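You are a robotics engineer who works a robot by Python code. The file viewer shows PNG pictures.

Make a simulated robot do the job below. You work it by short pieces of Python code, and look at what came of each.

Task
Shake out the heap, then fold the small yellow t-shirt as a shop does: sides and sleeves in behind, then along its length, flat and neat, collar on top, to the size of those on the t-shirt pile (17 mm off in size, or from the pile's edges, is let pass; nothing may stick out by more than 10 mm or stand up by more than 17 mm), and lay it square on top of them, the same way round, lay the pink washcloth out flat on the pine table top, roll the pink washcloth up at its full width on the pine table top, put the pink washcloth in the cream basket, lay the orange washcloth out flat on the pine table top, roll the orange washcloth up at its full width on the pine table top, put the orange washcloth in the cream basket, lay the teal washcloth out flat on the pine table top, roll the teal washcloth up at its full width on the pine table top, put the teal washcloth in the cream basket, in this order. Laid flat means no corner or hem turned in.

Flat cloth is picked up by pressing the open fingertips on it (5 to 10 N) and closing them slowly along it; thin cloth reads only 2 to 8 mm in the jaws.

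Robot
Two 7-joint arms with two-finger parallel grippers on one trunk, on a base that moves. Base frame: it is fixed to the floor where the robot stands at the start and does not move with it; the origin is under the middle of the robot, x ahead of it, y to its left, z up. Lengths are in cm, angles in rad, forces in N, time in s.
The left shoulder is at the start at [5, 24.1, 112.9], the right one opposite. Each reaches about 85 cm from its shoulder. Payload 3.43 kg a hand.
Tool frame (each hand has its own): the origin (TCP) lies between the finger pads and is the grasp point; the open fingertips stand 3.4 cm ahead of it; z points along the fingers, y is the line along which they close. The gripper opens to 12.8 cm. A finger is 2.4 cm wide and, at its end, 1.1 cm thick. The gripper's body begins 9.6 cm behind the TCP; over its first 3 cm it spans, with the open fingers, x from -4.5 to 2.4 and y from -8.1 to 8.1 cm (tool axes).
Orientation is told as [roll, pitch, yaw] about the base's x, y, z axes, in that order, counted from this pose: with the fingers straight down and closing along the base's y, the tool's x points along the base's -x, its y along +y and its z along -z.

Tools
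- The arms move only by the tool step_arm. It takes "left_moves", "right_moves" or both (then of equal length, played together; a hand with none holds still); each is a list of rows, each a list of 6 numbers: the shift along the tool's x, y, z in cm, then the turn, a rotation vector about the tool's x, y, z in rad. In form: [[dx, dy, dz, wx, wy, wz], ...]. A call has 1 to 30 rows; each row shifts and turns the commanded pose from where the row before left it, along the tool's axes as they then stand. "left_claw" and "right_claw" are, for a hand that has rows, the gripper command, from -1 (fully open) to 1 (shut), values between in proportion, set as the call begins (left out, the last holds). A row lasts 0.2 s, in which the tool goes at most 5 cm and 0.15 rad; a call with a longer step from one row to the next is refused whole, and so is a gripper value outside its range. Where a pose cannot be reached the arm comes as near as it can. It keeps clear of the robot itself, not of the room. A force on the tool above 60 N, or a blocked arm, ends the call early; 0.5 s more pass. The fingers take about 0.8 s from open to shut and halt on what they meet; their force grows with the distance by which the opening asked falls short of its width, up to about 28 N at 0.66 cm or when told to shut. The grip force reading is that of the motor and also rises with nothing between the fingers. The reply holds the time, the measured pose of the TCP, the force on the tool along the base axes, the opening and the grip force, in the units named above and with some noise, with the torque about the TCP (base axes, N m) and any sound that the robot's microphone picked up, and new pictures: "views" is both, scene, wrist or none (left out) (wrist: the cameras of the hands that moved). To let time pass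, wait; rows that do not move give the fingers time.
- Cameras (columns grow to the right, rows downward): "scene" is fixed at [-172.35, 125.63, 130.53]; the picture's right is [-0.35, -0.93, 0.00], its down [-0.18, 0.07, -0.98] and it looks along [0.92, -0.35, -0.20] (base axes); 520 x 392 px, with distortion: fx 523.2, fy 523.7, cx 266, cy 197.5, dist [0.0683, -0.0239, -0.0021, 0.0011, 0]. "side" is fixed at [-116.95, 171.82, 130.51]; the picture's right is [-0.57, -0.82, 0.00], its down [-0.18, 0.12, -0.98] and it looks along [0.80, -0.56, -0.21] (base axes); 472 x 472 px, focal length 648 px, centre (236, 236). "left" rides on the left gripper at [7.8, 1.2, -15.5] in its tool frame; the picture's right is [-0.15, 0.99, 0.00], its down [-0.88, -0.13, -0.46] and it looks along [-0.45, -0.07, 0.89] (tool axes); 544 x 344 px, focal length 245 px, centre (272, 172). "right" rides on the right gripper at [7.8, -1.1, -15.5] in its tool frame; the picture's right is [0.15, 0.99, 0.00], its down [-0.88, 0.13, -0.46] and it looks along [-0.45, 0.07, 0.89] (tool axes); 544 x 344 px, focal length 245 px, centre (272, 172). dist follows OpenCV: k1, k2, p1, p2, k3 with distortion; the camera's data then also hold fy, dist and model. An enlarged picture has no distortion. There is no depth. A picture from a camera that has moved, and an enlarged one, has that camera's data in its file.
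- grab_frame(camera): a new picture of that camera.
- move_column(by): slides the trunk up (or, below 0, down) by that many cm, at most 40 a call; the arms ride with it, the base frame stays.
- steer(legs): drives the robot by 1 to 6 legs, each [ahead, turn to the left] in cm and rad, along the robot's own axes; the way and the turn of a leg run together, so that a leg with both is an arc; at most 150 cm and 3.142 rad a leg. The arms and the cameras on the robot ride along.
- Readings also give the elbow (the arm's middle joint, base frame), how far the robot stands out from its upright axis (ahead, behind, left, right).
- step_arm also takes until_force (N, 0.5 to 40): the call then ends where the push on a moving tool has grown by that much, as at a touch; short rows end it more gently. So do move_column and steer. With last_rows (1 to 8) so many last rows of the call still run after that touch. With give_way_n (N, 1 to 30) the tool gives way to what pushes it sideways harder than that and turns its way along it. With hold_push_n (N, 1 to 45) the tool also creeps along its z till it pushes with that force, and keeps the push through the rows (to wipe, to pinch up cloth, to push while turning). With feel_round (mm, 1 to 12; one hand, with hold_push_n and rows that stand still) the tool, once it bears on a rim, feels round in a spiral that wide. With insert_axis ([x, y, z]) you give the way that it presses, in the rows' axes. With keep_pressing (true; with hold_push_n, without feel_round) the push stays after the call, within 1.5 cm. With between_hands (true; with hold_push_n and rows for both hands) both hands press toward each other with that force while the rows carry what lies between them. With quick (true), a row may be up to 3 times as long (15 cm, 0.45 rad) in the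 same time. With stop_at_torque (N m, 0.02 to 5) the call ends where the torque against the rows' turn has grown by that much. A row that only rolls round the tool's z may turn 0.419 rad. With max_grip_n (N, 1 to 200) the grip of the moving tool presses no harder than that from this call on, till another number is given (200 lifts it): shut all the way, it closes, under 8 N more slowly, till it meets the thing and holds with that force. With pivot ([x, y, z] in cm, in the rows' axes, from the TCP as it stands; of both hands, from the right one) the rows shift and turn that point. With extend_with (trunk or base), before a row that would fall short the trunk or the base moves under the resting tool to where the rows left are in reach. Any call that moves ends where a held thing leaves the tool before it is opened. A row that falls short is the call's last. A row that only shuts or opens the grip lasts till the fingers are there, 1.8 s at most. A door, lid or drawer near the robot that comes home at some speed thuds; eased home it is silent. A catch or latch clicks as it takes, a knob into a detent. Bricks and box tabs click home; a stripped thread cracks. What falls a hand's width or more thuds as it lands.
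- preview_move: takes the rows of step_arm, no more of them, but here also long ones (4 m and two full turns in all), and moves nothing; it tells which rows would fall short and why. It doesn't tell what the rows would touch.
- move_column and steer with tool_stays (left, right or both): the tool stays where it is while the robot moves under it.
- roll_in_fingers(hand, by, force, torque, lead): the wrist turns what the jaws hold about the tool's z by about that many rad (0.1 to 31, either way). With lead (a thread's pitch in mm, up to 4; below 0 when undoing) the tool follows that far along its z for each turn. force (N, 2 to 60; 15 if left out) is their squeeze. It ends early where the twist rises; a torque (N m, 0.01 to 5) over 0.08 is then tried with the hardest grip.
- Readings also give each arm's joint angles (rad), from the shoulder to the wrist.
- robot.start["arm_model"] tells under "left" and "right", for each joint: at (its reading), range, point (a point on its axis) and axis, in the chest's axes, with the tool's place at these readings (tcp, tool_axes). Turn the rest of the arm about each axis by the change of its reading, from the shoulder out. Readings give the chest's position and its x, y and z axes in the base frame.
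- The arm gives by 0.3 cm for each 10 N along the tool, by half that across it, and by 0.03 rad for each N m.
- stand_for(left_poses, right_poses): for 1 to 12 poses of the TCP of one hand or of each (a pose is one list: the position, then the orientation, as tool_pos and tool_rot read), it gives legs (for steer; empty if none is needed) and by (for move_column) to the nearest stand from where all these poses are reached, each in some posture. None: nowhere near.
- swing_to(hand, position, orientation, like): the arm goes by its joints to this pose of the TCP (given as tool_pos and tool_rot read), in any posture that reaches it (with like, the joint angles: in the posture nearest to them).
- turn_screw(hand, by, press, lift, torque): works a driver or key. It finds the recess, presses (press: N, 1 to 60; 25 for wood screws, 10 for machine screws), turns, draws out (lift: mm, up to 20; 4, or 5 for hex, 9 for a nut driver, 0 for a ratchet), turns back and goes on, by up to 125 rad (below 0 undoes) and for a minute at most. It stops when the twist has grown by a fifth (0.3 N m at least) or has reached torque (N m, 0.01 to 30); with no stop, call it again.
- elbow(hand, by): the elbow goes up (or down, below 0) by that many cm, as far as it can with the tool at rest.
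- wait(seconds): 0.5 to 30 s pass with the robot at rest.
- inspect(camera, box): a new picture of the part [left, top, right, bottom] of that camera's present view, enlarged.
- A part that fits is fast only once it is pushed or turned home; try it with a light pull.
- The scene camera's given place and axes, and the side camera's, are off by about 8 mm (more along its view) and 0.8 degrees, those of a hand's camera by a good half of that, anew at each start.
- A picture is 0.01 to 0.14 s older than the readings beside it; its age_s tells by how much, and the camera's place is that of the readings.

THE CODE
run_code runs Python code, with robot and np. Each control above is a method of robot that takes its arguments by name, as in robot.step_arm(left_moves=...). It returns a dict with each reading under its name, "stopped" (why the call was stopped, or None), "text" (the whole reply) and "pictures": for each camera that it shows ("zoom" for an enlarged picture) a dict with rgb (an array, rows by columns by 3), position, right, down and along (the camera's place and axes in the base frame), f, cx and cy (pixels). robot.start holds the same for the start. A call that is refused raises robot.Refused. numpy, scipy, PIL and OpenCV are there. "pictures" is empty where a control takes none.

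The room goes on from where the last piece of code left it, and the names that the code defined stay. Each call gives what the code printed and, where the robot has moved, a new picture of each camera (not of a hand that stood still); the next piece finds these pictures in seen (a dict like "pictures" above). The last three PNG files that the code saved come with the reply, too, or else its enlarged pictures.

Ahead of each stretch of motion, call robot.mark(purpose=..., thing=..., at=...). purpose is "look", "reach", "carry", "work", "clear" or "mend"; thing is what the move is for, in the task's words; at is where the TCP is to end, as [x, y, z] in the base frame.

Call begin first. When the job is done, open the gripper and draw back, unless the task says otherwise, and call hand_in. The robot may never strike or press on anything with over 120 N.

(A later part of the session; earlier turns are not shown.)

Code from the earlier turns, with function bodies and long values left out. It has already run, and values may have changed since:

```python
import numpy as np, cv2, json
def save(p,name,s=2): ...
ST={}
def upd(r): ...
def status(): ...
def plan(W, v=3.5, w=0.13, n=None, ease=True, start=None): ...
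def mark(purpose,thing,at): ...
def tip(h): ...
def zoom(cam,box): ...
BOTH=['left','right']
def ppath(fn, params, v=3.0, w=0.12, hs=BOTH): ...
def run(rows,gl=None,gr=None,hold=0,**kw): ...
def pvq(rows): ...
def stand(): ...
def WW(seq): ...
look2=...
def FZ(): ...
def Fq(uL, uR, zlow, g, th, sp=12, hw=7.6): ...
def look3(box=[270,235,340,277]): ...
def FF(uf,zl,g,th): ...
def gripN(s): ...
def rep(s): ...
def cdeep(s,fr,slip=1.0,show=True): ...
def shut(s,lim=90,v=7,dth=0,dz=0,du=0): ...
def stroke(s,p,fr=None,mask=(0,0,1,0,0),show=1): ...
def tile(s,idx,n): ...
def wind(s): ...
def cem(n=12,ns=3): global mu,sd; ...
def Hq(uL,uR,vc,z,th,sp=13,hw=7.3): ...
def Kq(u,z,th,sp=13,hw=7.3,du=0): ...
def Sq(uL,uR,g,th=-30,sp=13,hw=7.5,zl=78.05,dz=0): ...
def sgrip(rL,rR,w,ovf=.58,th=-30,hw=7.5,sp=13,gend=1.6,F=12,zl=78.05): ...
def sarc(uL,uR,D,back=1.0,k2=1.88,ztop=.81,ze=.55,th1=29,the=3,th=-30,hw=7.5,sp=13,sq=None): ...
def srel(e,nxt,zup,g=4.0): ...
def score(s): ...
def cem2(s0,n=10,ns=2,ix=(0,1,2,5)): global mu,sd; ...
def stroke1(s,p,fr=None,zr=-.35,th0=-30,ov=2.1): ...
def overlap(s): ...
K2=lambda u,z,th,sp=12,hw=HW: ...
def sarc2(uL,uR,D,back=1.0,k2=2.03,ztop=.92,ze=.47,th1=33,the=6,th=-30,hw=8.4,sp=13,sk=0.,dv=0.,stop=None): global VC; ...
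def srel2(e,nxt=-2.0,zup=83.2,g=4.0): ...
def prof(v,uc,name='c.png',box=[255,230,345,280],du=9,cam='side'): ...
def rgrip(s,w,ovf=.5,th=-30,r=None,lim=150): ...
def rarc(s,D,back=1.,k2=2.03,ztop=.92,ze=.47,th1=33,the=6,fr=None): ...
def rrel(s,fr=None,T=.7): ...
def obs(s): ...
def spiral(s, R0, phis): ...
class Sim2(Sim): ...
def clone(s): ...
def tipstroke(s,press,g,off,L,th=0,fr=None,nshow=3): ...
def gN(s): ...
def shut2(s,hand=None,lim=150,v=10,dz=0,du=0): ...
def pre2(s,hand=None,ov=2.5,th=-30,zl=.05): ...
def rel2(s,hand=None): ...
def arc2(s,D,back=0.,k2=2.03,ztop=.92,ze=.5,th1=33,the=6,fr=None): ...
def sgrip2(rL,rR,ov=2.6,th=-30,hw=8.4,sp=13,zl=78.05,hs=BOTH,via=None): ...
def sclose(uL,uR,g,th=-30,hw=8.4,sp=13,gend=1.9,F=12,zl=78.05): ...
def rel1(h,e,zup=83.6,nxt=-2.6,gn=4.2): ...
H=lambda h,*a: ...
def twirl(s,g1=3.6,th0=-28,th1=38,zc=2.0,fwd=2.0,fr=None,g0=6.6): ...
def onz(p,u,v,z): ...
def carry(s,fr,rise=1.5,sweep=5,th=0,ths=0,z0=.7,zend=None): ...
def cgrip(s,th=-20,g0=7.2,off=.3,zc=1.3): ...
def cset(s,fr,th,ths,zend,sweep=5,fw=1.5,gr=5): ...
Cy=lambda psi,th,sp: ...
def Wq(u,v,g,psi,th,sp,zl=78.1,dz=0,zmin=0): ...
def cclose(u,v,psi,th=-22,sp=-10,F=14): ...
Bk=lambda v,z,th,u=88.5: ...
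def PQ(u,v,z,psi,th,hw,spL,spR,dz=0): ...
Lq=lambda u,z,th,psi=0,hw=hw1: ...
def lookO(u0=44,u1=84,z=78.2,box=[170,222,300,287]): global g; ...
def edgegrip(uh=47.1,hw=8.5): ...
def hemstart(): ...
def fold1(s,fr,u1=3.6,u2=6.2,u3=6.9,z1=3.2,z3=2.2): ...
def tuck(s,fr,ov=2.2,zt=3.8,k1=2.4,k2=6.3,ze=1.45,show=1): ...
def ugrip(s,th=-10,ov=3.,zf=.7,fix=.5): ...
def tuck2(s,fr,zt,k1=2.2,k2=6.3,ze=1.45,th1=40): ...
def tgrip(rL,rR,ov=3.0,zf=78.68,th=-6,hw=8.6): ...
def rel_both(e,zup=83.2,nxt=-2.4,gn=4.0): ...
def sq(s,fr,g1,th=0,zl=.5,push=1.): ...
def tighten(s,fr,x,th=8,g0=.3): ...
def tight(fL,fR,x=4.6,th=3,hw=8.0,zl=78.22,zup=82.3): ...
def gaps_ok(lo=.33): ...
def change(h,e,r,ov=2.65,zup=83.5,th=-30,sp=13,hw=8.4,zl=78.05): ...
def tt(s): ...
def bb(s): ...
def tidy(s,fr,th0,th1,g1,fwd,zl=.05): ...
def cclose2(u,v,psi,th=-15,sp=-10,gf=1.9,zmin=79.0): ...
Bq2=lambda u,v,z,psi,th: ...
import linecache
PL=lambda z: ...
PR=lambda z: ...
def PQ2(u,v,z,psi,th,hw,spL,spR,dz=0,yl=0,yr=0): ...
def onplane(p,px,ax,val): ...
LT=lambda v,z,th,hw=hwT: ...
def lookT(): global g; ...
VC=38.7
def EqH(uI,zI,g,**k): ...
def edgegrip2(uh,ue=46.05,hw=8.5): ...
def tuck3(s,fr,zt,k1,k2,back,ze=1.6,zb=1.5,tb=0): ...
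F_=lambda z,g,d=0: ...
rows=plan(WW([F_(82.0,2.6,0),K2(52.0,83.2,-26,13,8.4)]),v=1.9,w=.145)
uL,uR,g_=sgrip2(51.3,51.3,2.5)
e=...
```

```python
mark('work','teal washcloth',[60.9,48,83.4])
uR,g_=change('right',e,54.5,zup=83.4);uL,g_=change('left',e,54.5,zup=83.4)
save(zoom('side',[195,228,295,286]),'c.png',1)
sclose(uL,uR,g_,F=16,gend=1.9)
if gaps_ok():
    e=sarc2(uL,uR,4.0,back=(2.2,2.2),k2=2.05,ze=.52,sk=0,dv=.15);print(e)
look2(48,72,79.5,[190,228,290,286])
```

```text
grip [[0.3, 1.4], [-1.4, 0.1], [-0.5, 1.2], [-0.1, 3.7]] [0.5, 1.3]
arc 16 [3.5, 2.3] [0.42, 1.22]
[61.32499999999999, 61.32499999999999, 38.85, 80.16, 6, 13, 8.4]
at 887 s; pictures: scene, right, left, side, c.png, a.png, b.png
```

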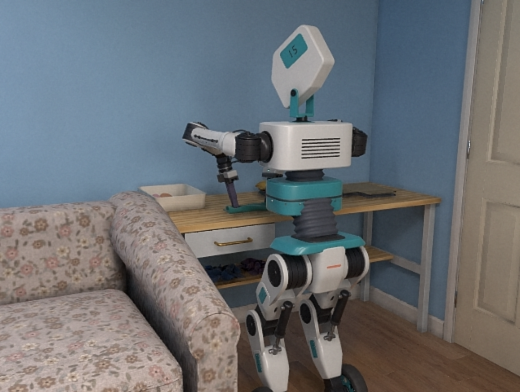

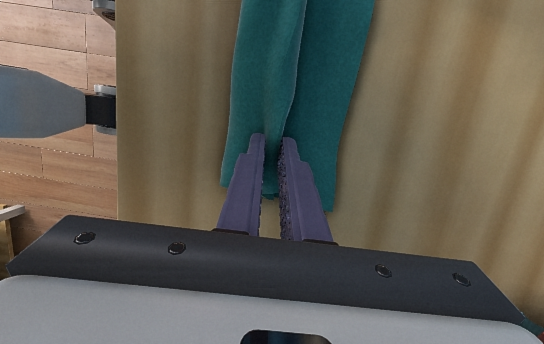

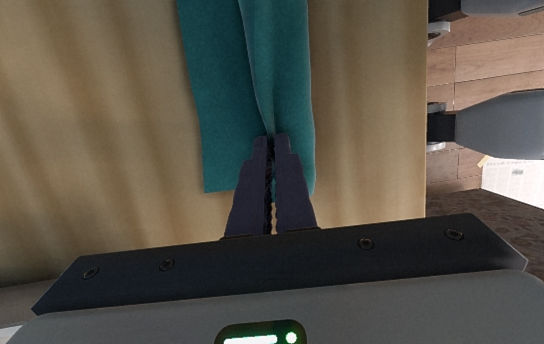

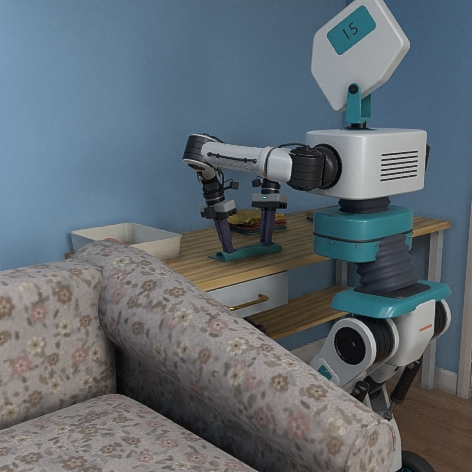

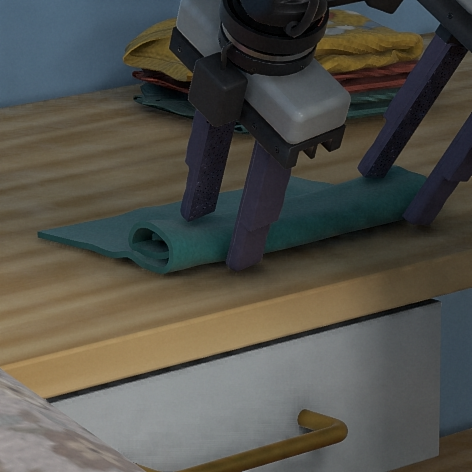

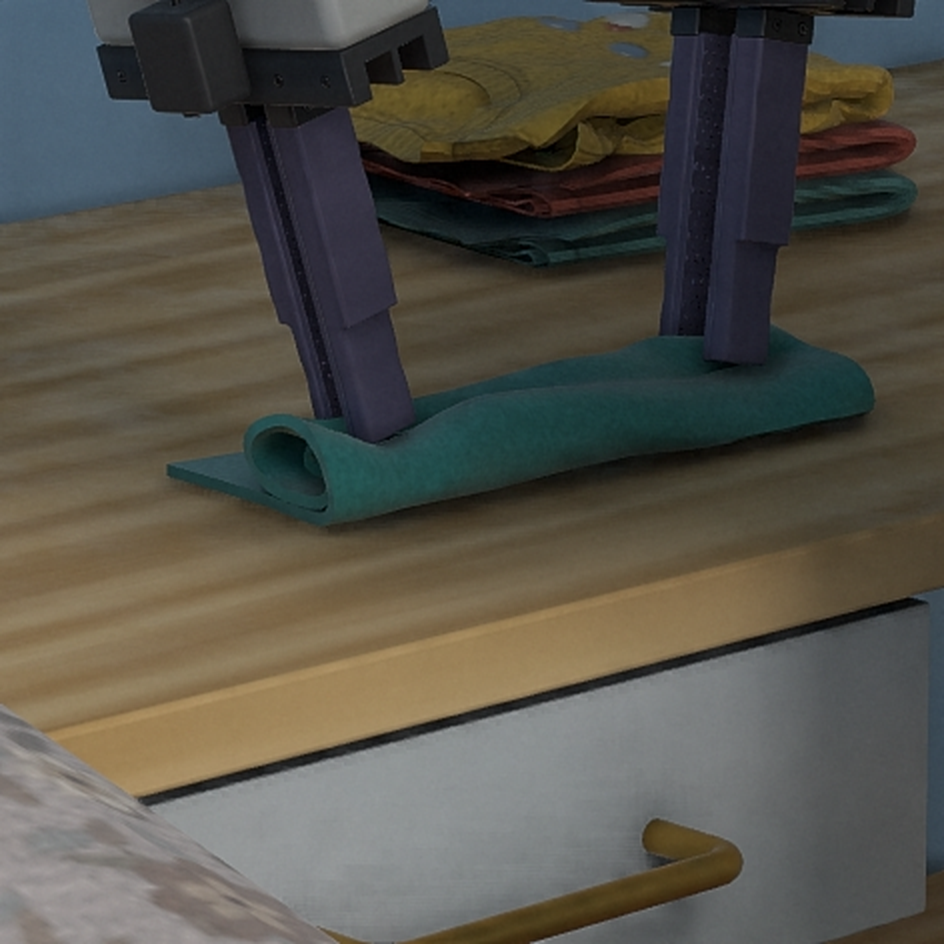

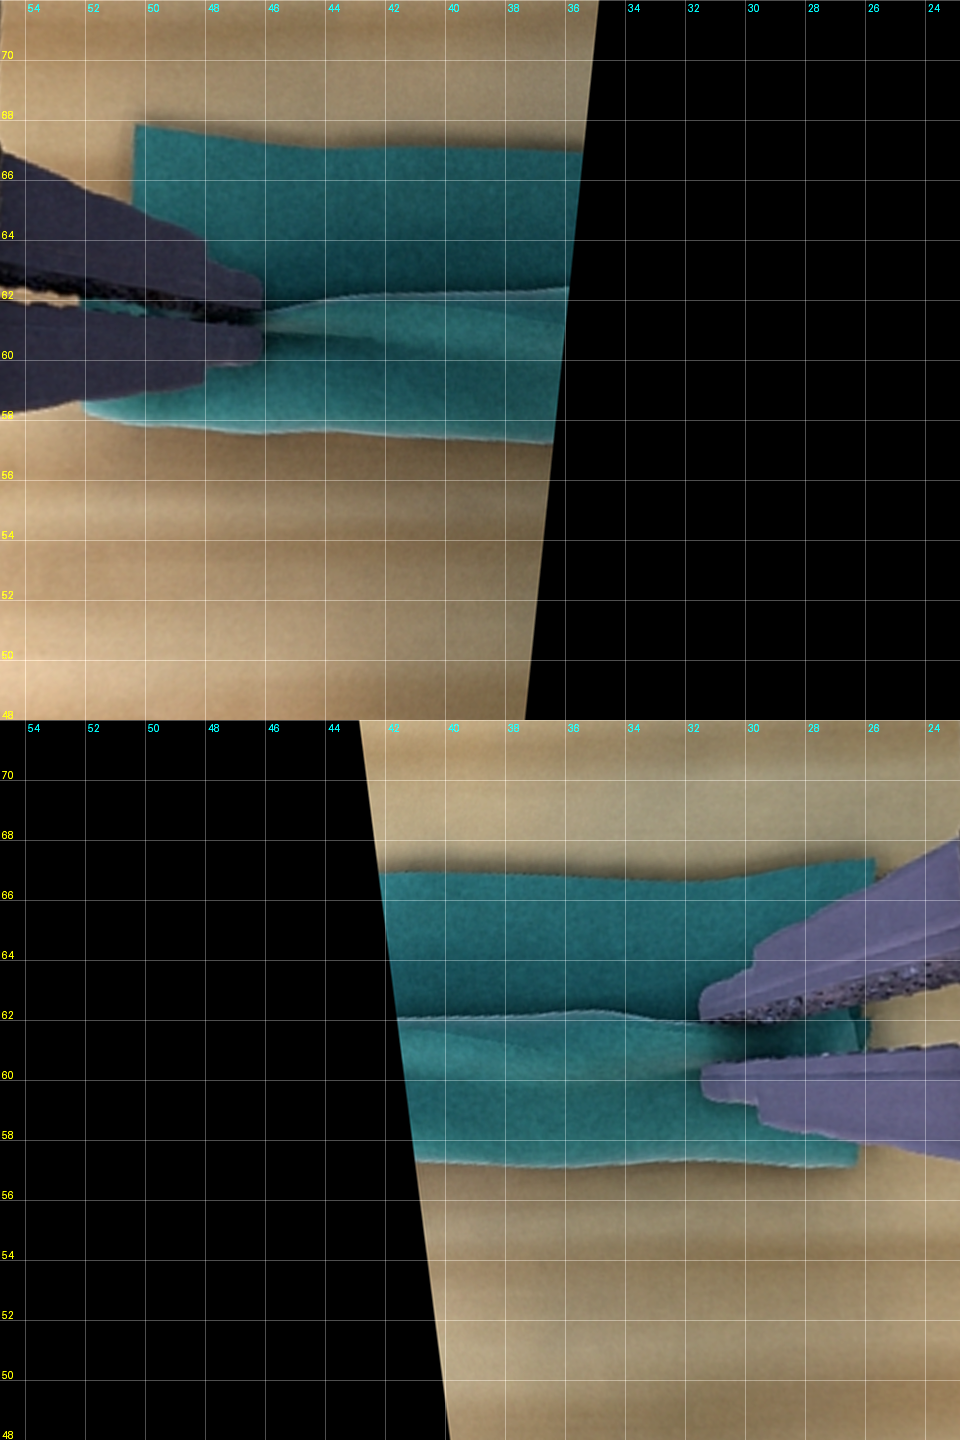

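```python
mark('work','teal washcloth',[56.7,48,82.7])
uR,g_=change('right',e,57.3,ov=2.95,zup=83.9);uL,g_=change('left',e,57.6,ov=2.95,zup=83.9);print(uL,uR,g_,FZ())
look2(50,72,79.6,[185,228,285,286])
```

```text
58.575 58.275 4.561067126598044 [0.0, 1.5]
at 895 s; pictures: scene, right, left, side, a.png, b.png
```

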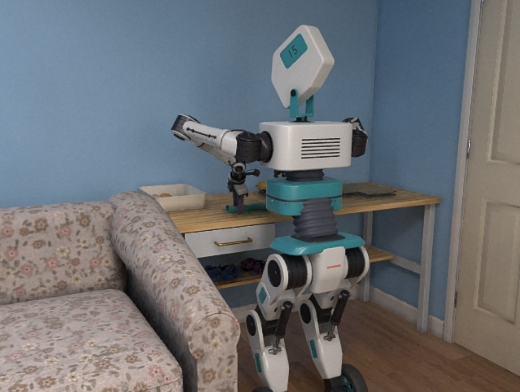

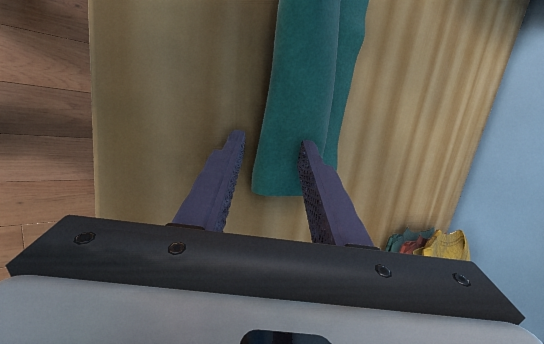

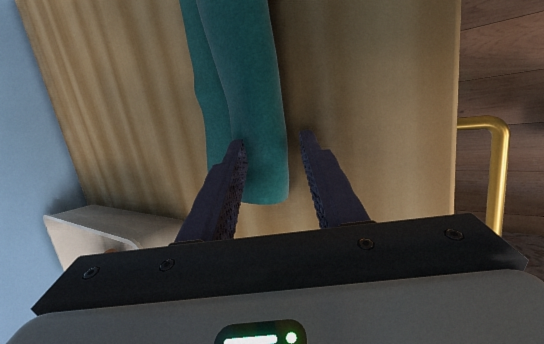

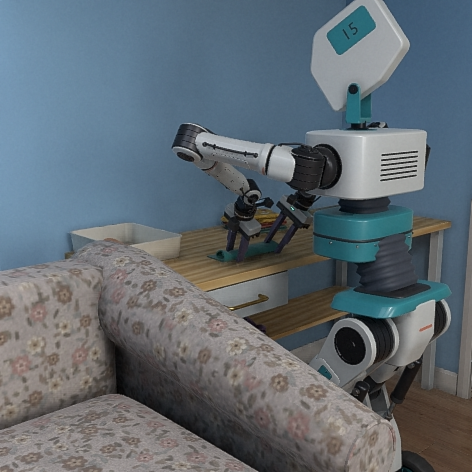

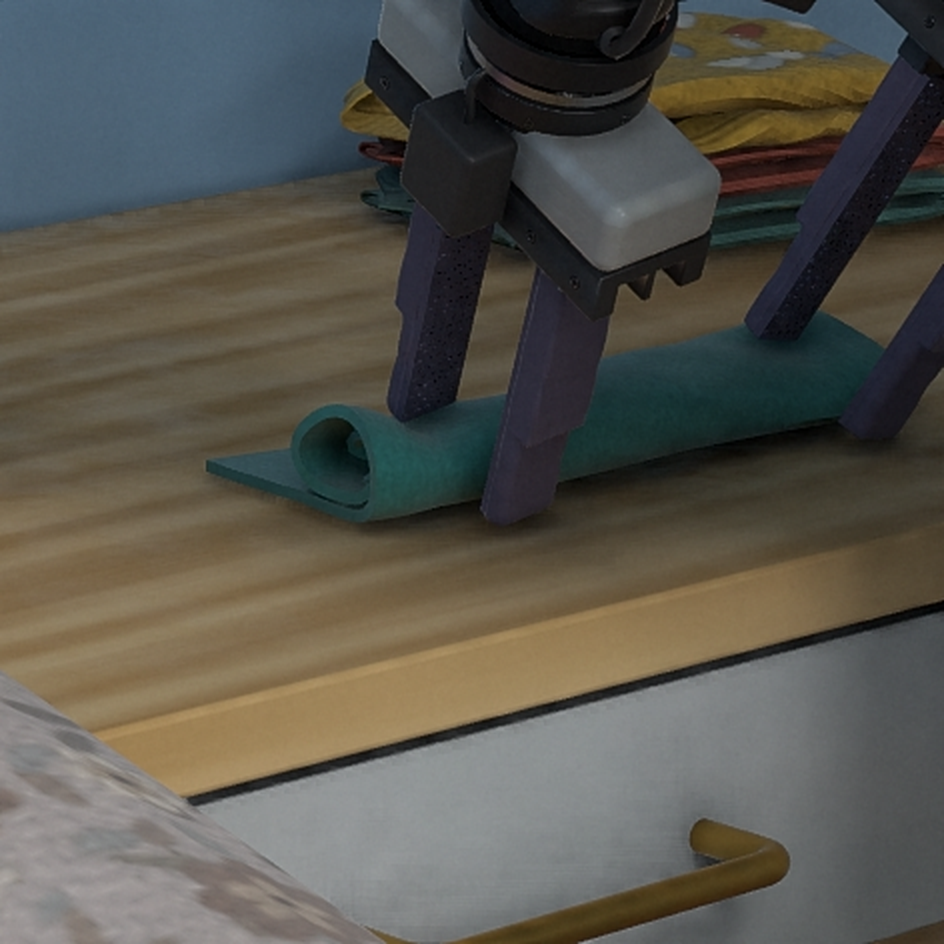

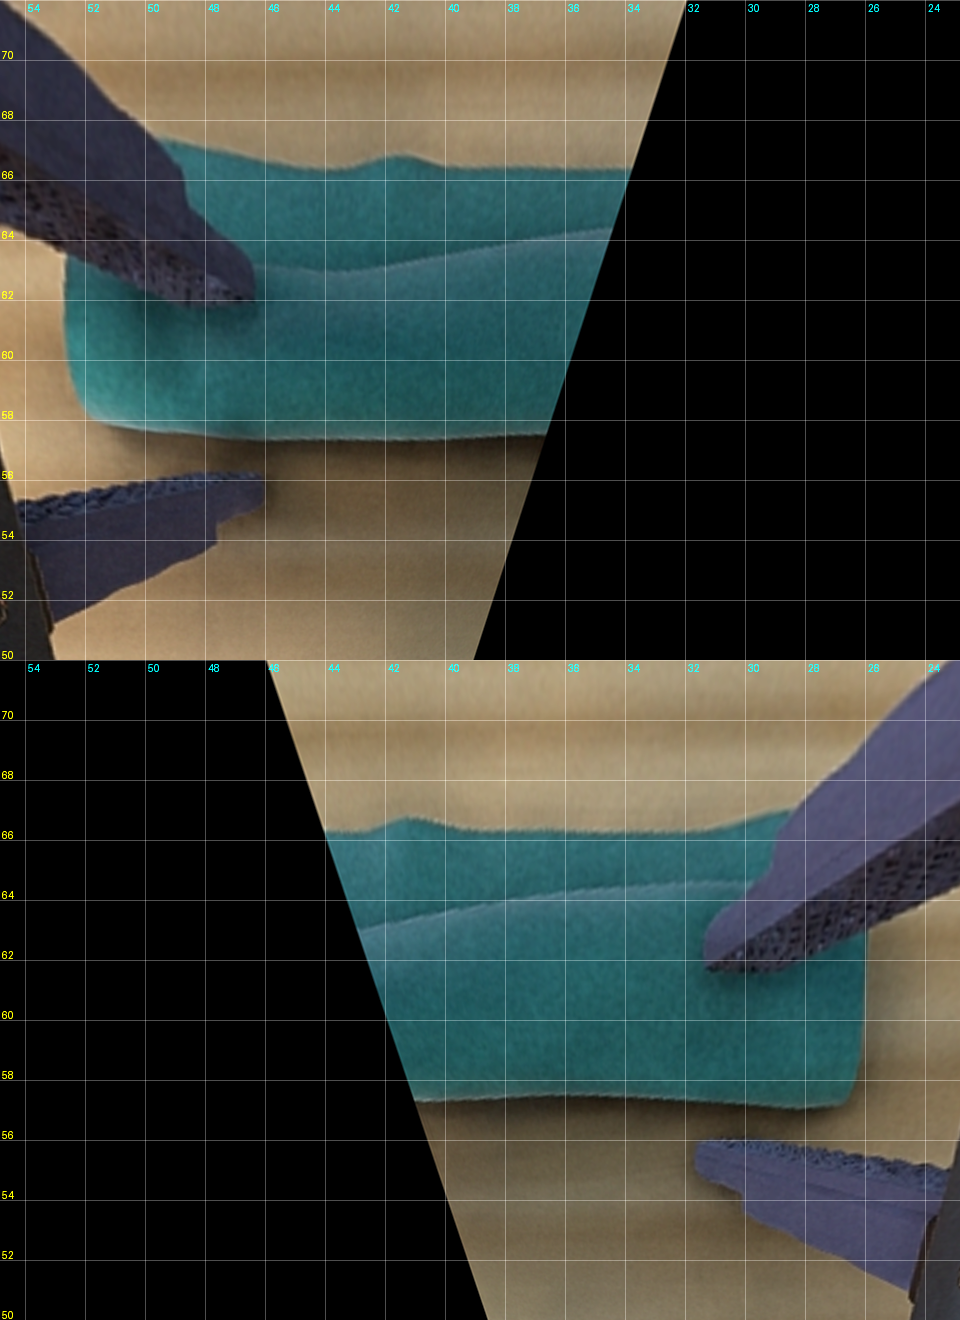

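```python
mark('work','teal washcloth',[64,47.8,83.6])
uR+=.25;uL+=.1
sclose(uL,uR,g_,F=16,gend=2.0)
if gaps_ok():
    e=sarc2(uL,uR,4.2,back=(3.5,3.4),k2=2.1,ze=.53,th1=31,sk=0,dv=-.3);print(e)
look2(52,72,79.6,[180,226,280,284])
```

```text
grip [[0.0, 1.5], [-0.4, -0.3], [1.3, 0.1], [2.1, 0.1], [4.2, 0.6]] [1.34, 0.44]
arc 16 [6.4, 4.2] [1.18, 0.4]
[63.995000000000005, 63.945, 38.550000000000004, 80.306, 6, 13, 8.4]
at 902 s; pictures: scene, right, left, side, a.png, b.png
```

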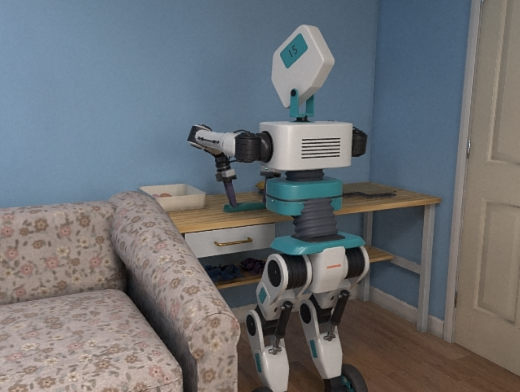

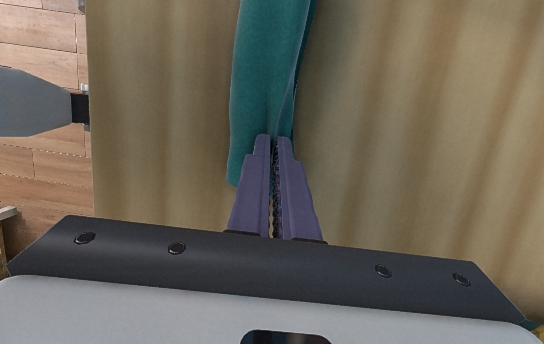

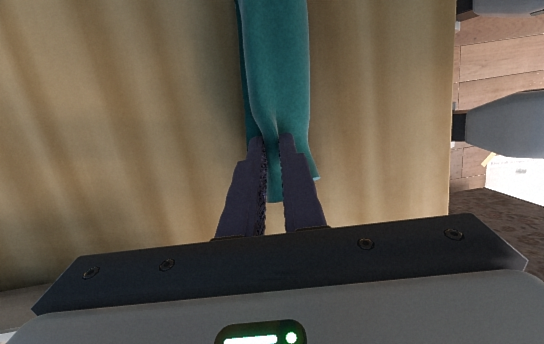

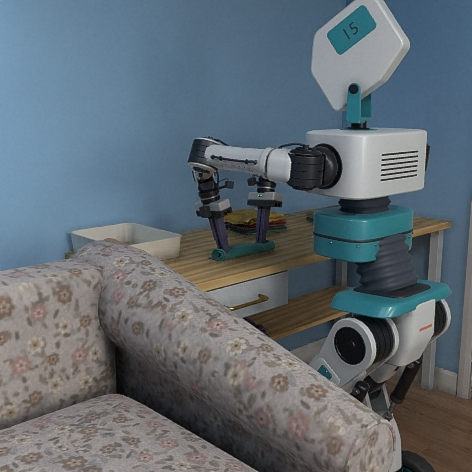

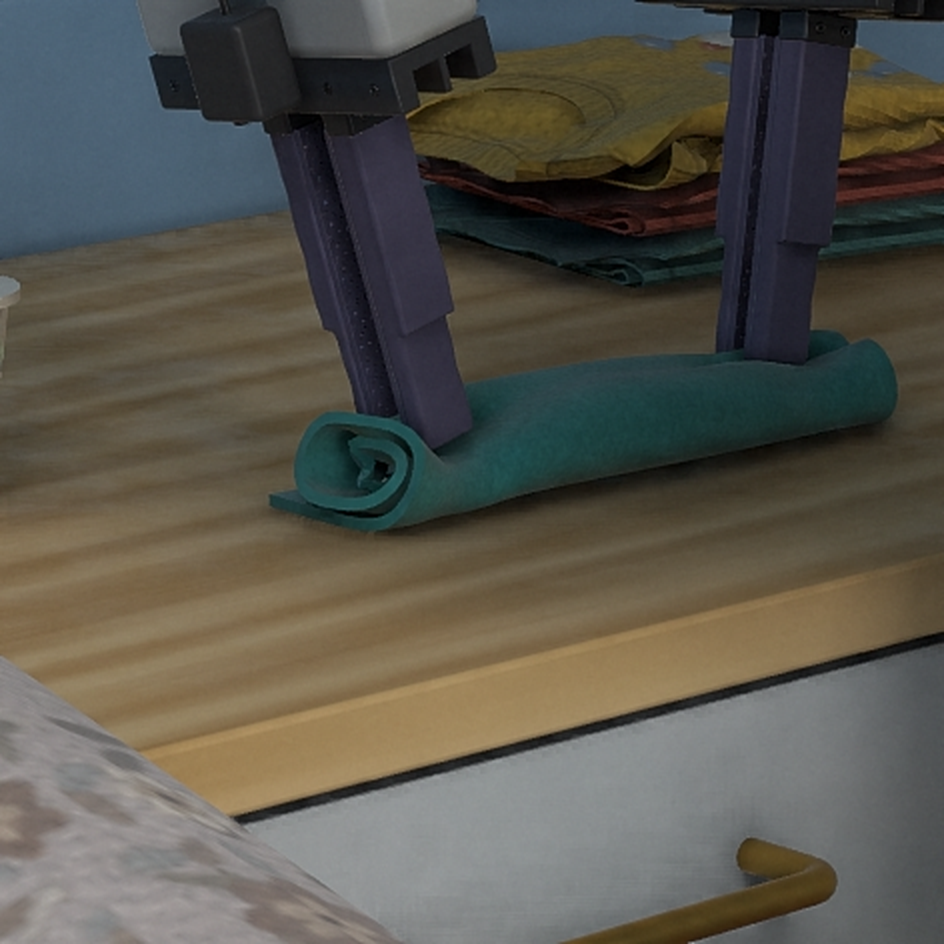

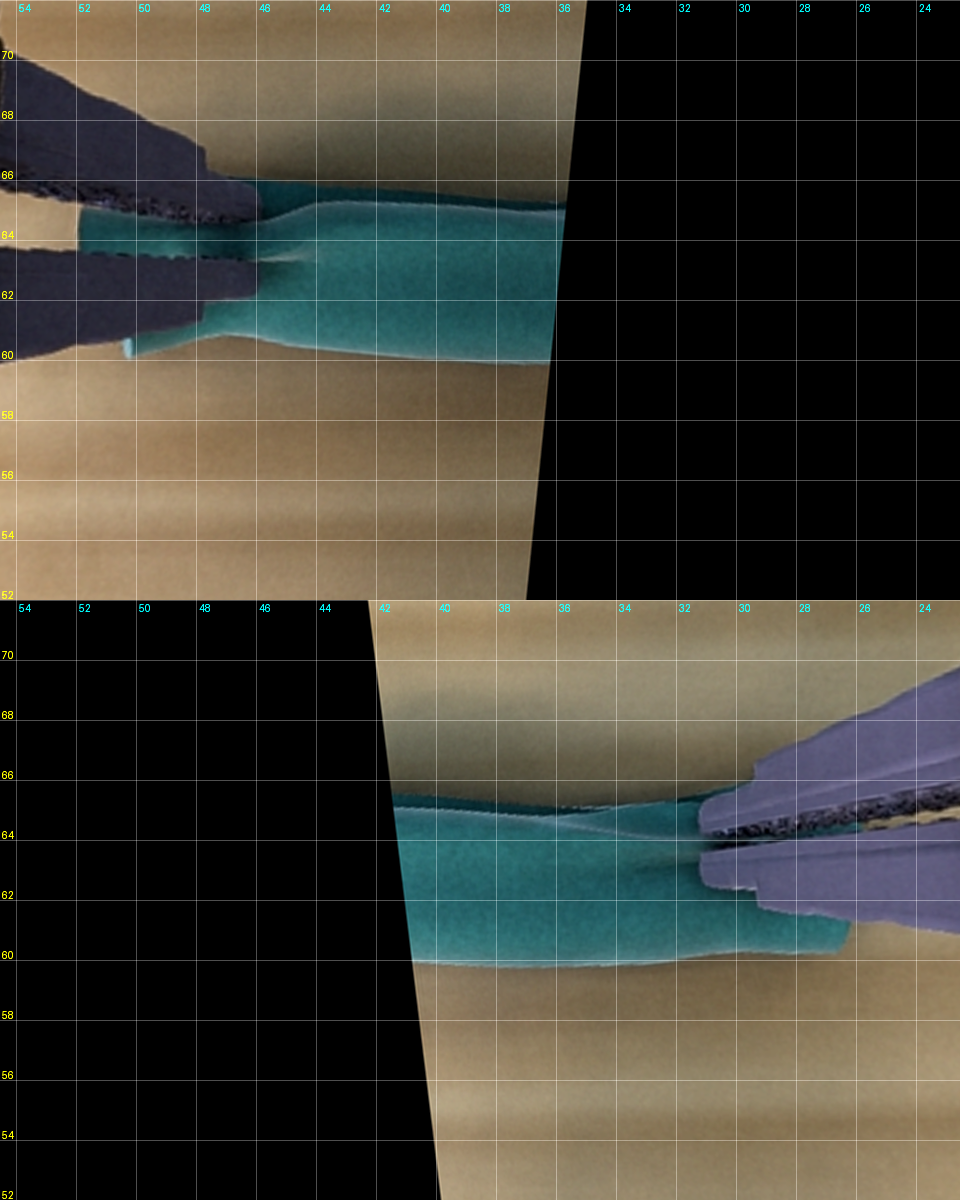

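```python
mark('work','teal washcloth',[59.5,47.7,82.7])
r=upd(robot.steer(legs=[[12.8,0]],tool_stays='both'));print(r['stopped'],np.round(stand(),1),[tip(h).round(2) for h in BOTH],FZ())
uR,g_=change('right',e,60.1,ov=2.95,zup=84.2);uL,g_=change('left',e,60.4,ov=2.95,zup=84.2);print(uL,uR,FZ())
look2(52,72,79.6,[180,226,280,284])
```

```text
None [ 21.8  40.4 112.8   0. ] [array([63.88, 46.97, 80.24]), array([63.93, 30.23, 80.39])] [6.5, 2.3]
61.375 61.075 [0.0, 0.2]
at 913 s; pictures: scene, right, left, side, a.png, b.png
```

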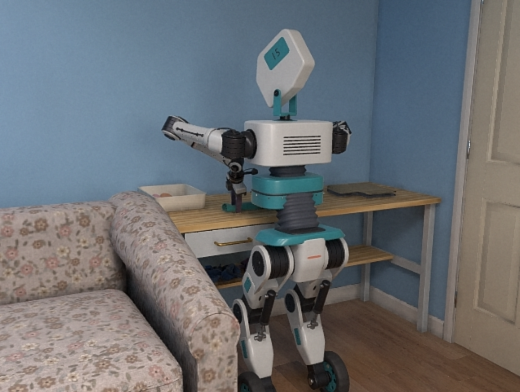

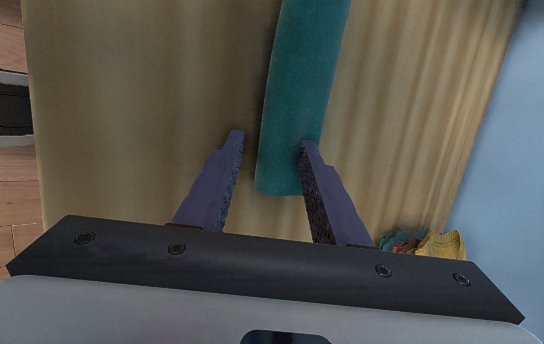

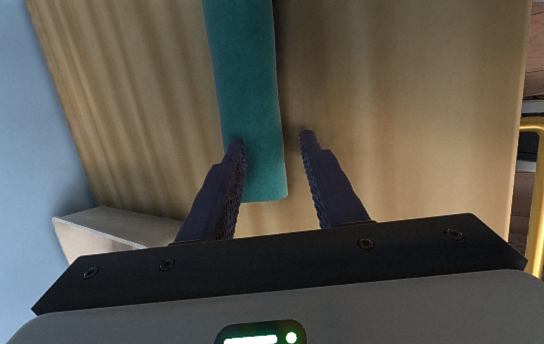

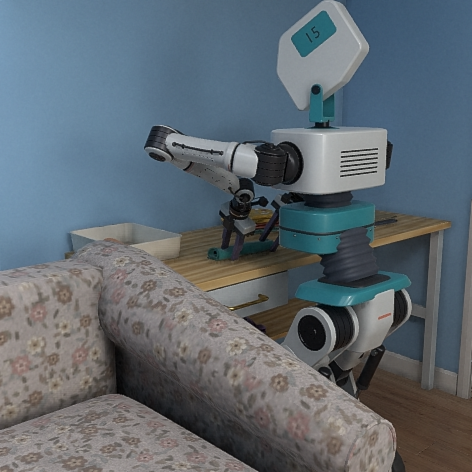

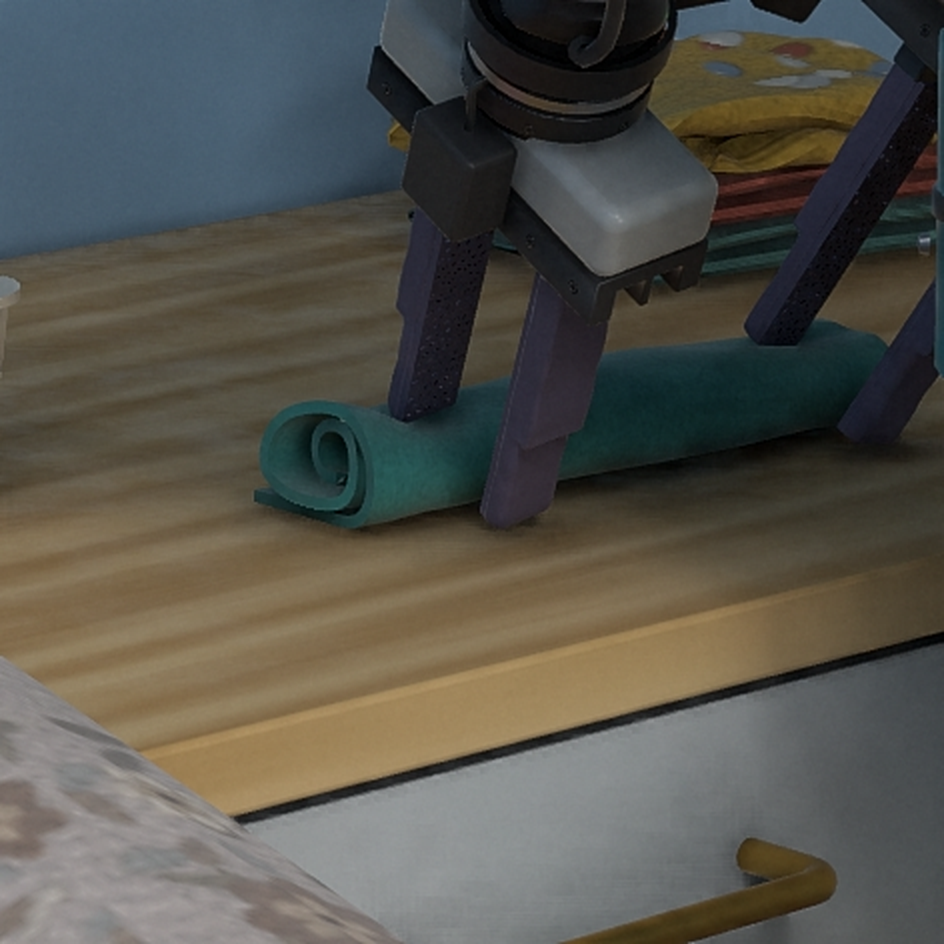

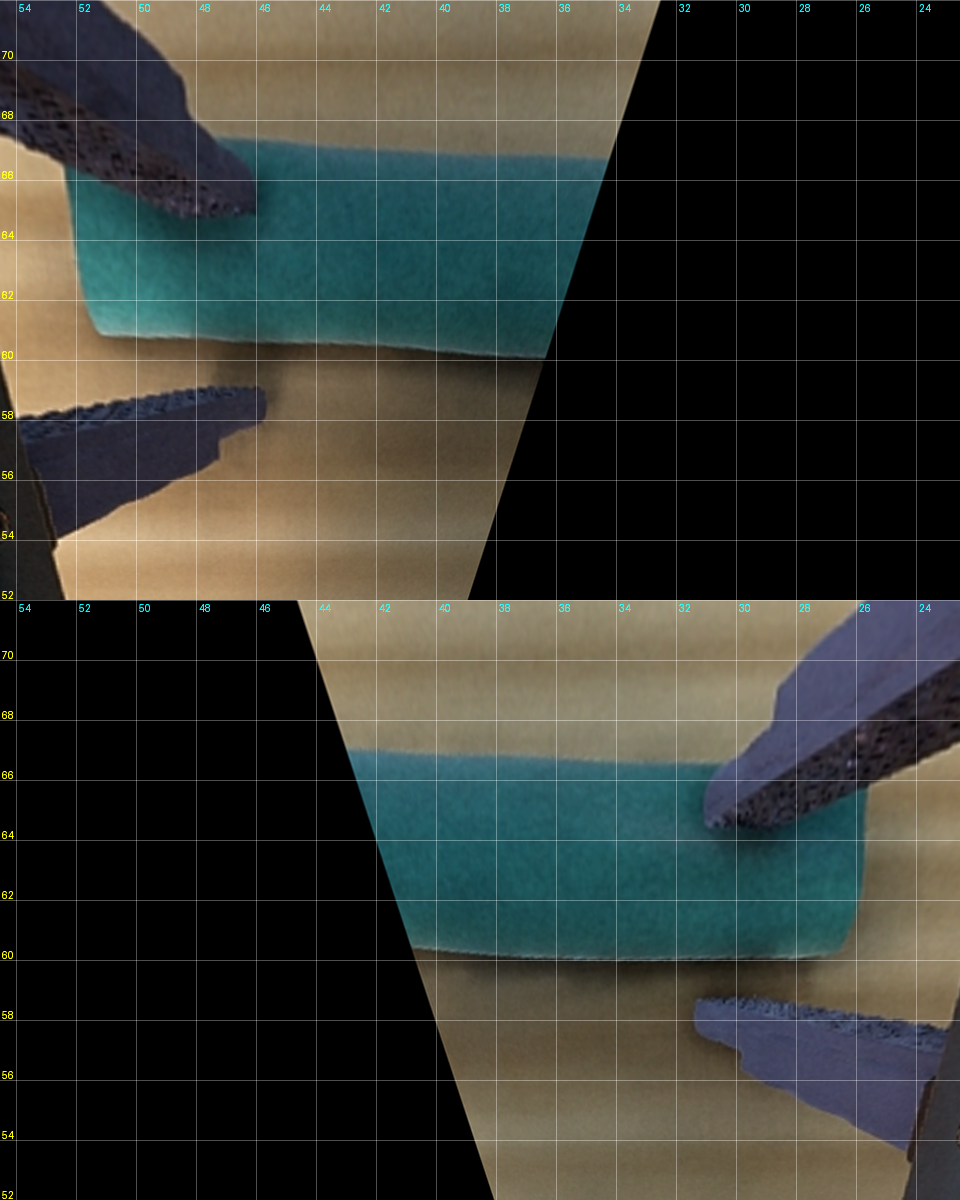

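```python
mark('work','teal washcloth',[66.5,47.9,84.4])
uL+=.35;uR+=.3
sclose(uL,uR,g_,F=18,gend=2.1)
if gaps_ok(.35):
    z=(tip('left')[2]+tip('right')[2])/2;U0=(uL+uR)/2;print(U0)
    HK=lambda du,z,th,sp,sk: Hq(U0+du+sk,U0+du-sk,VC,z,th,sp,8.4)
    rows=ppath(HK,[[0,z,-30,13,(uL-uR)/2],[-1.2,80.6,-16,13,.15],[-.6,81.6,5,15,.1],[1.0,82.0,29,17,0],[4.0,81.6,23,15,0]],v=1.2,w=.14);print(pvq(rows));run(rows);print(FZ(),[ST[h+'_finger_gap'] for h in BOTH])
look3([175,222,275,282])
```

```text
grip [[0.0, 0.2], [1.5, 1.0], [3.4, 2.8], [5.9, 5.5]] [0.9, 1.41]
61.55
OK
[2.4, 3.1] [0.67, 1.03]
at 919 s; pictures: scene, right, left, side, a.png, b.png
```

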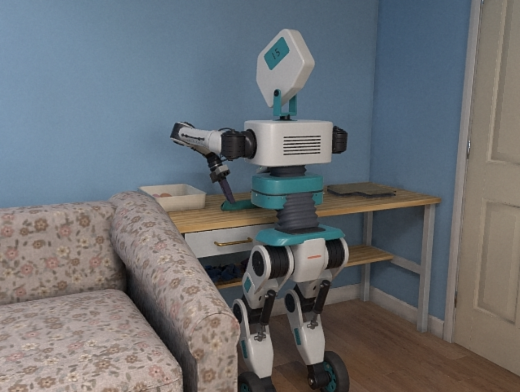

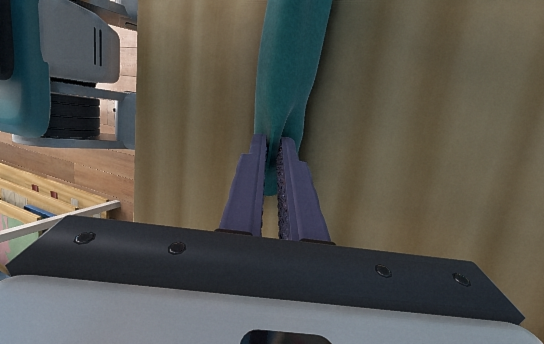

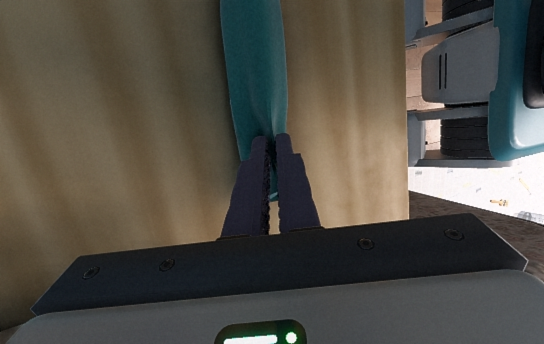

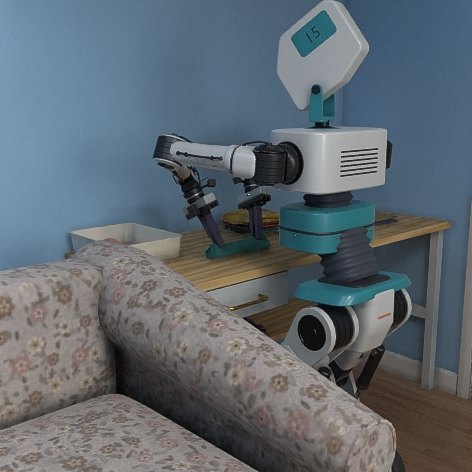

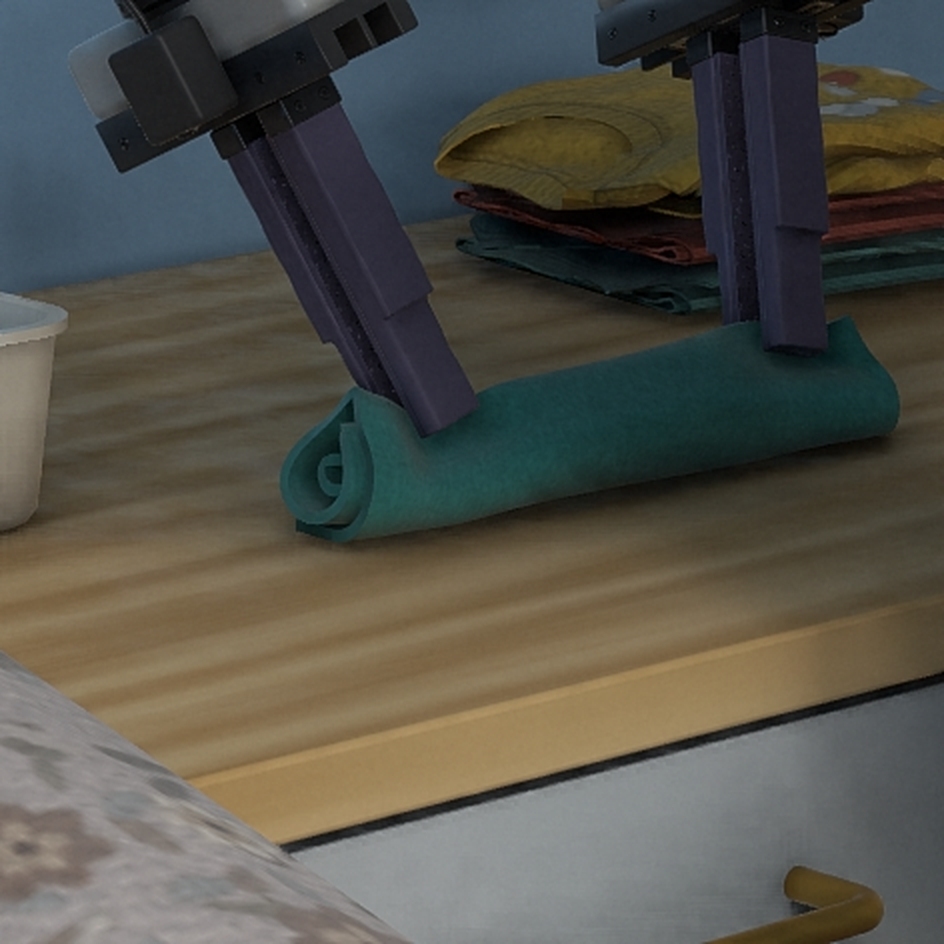

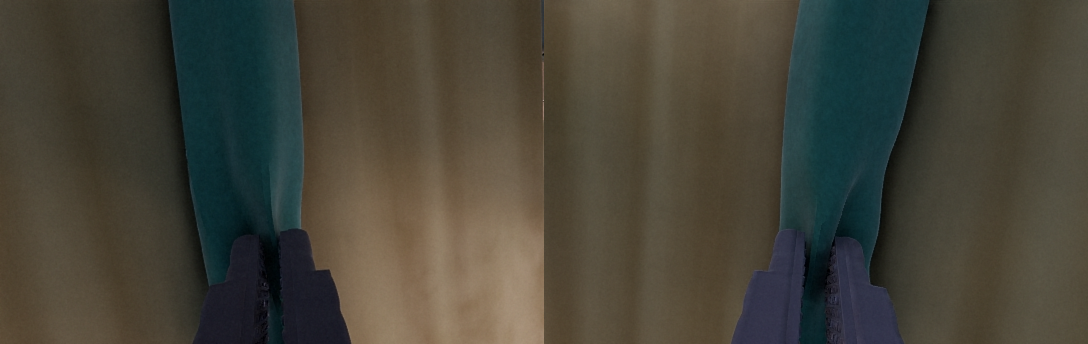

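```python
mark('work','teal washcloth',[69.3,47.9,83.9])
rows=ppath(HK,[[4.0,81.6,23,15,0],[6.0,81.2,20,14,0],[7.2,80.6,14,13,0]],v=1.1,w=.14);print(pvq(rows));run(rows);print(FZ(),[ST[h+'_finger_gap'] for h in BOTH])
look3([170,222,270,282])
```

```text
OK
[5.5, 4.9] [0.67, 0.97]
at 922 s; pictures: scene, right, left, side, a.png, b.png
```

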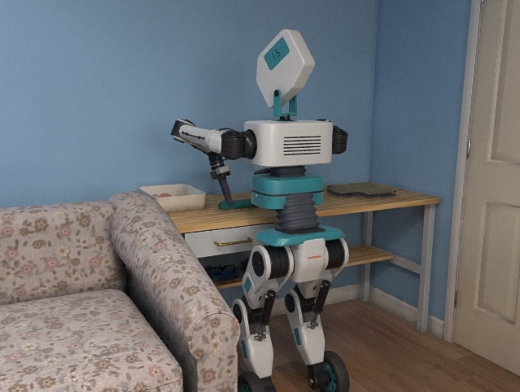

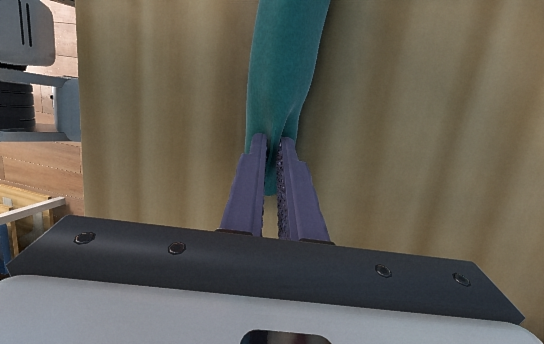

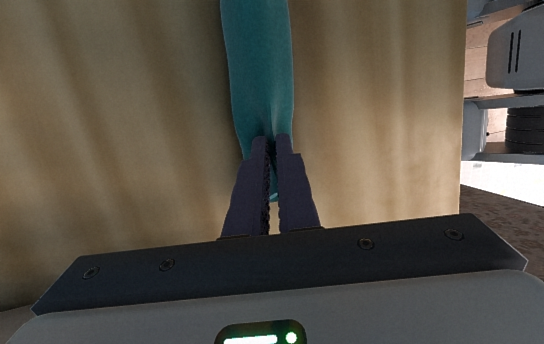

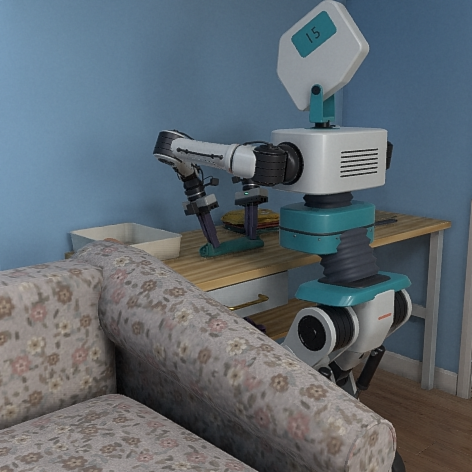

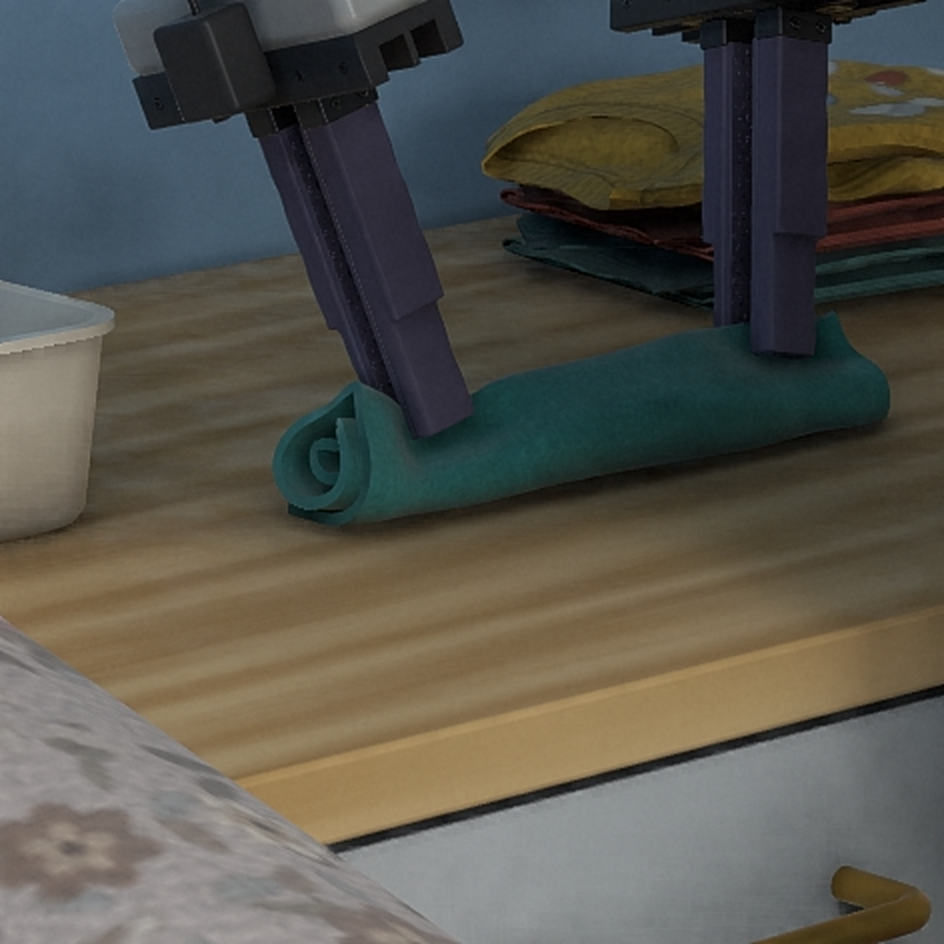

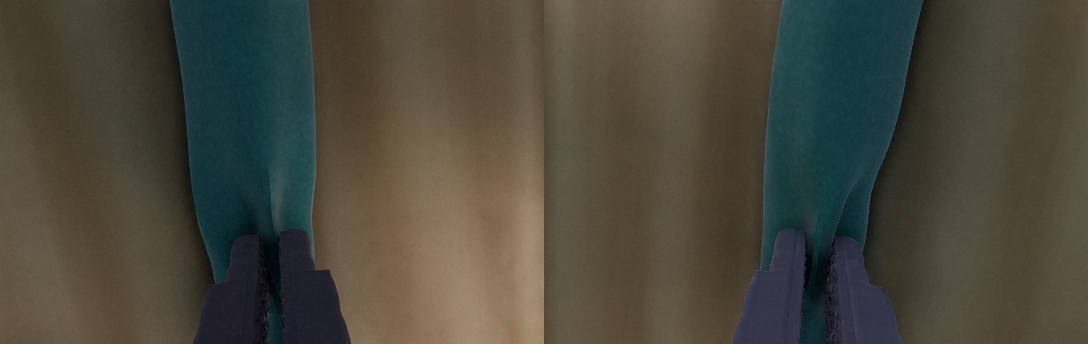

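```python
mark('clear','teal washcloth',[68.5,48.2,91])
run(plan(WW([HK(7.75,80.75,17,14,0)]),n=2,ease=False),gl=2.2,gr=2.5,max_grip_n=200)
rows=plan(WW([HK(8.6,83.8,12,14,0),K2(69,87.5,-2,12,8.9)]),v=2.0,w=.145);print(pvq(rows));run(rows)
upd(robot.wait(seconds=1.0))
look2(56,78,80,[170,222,270,282])
```

```text
OK
at 926 s; pictures: scene, right, left, side, a.png, b.png
```

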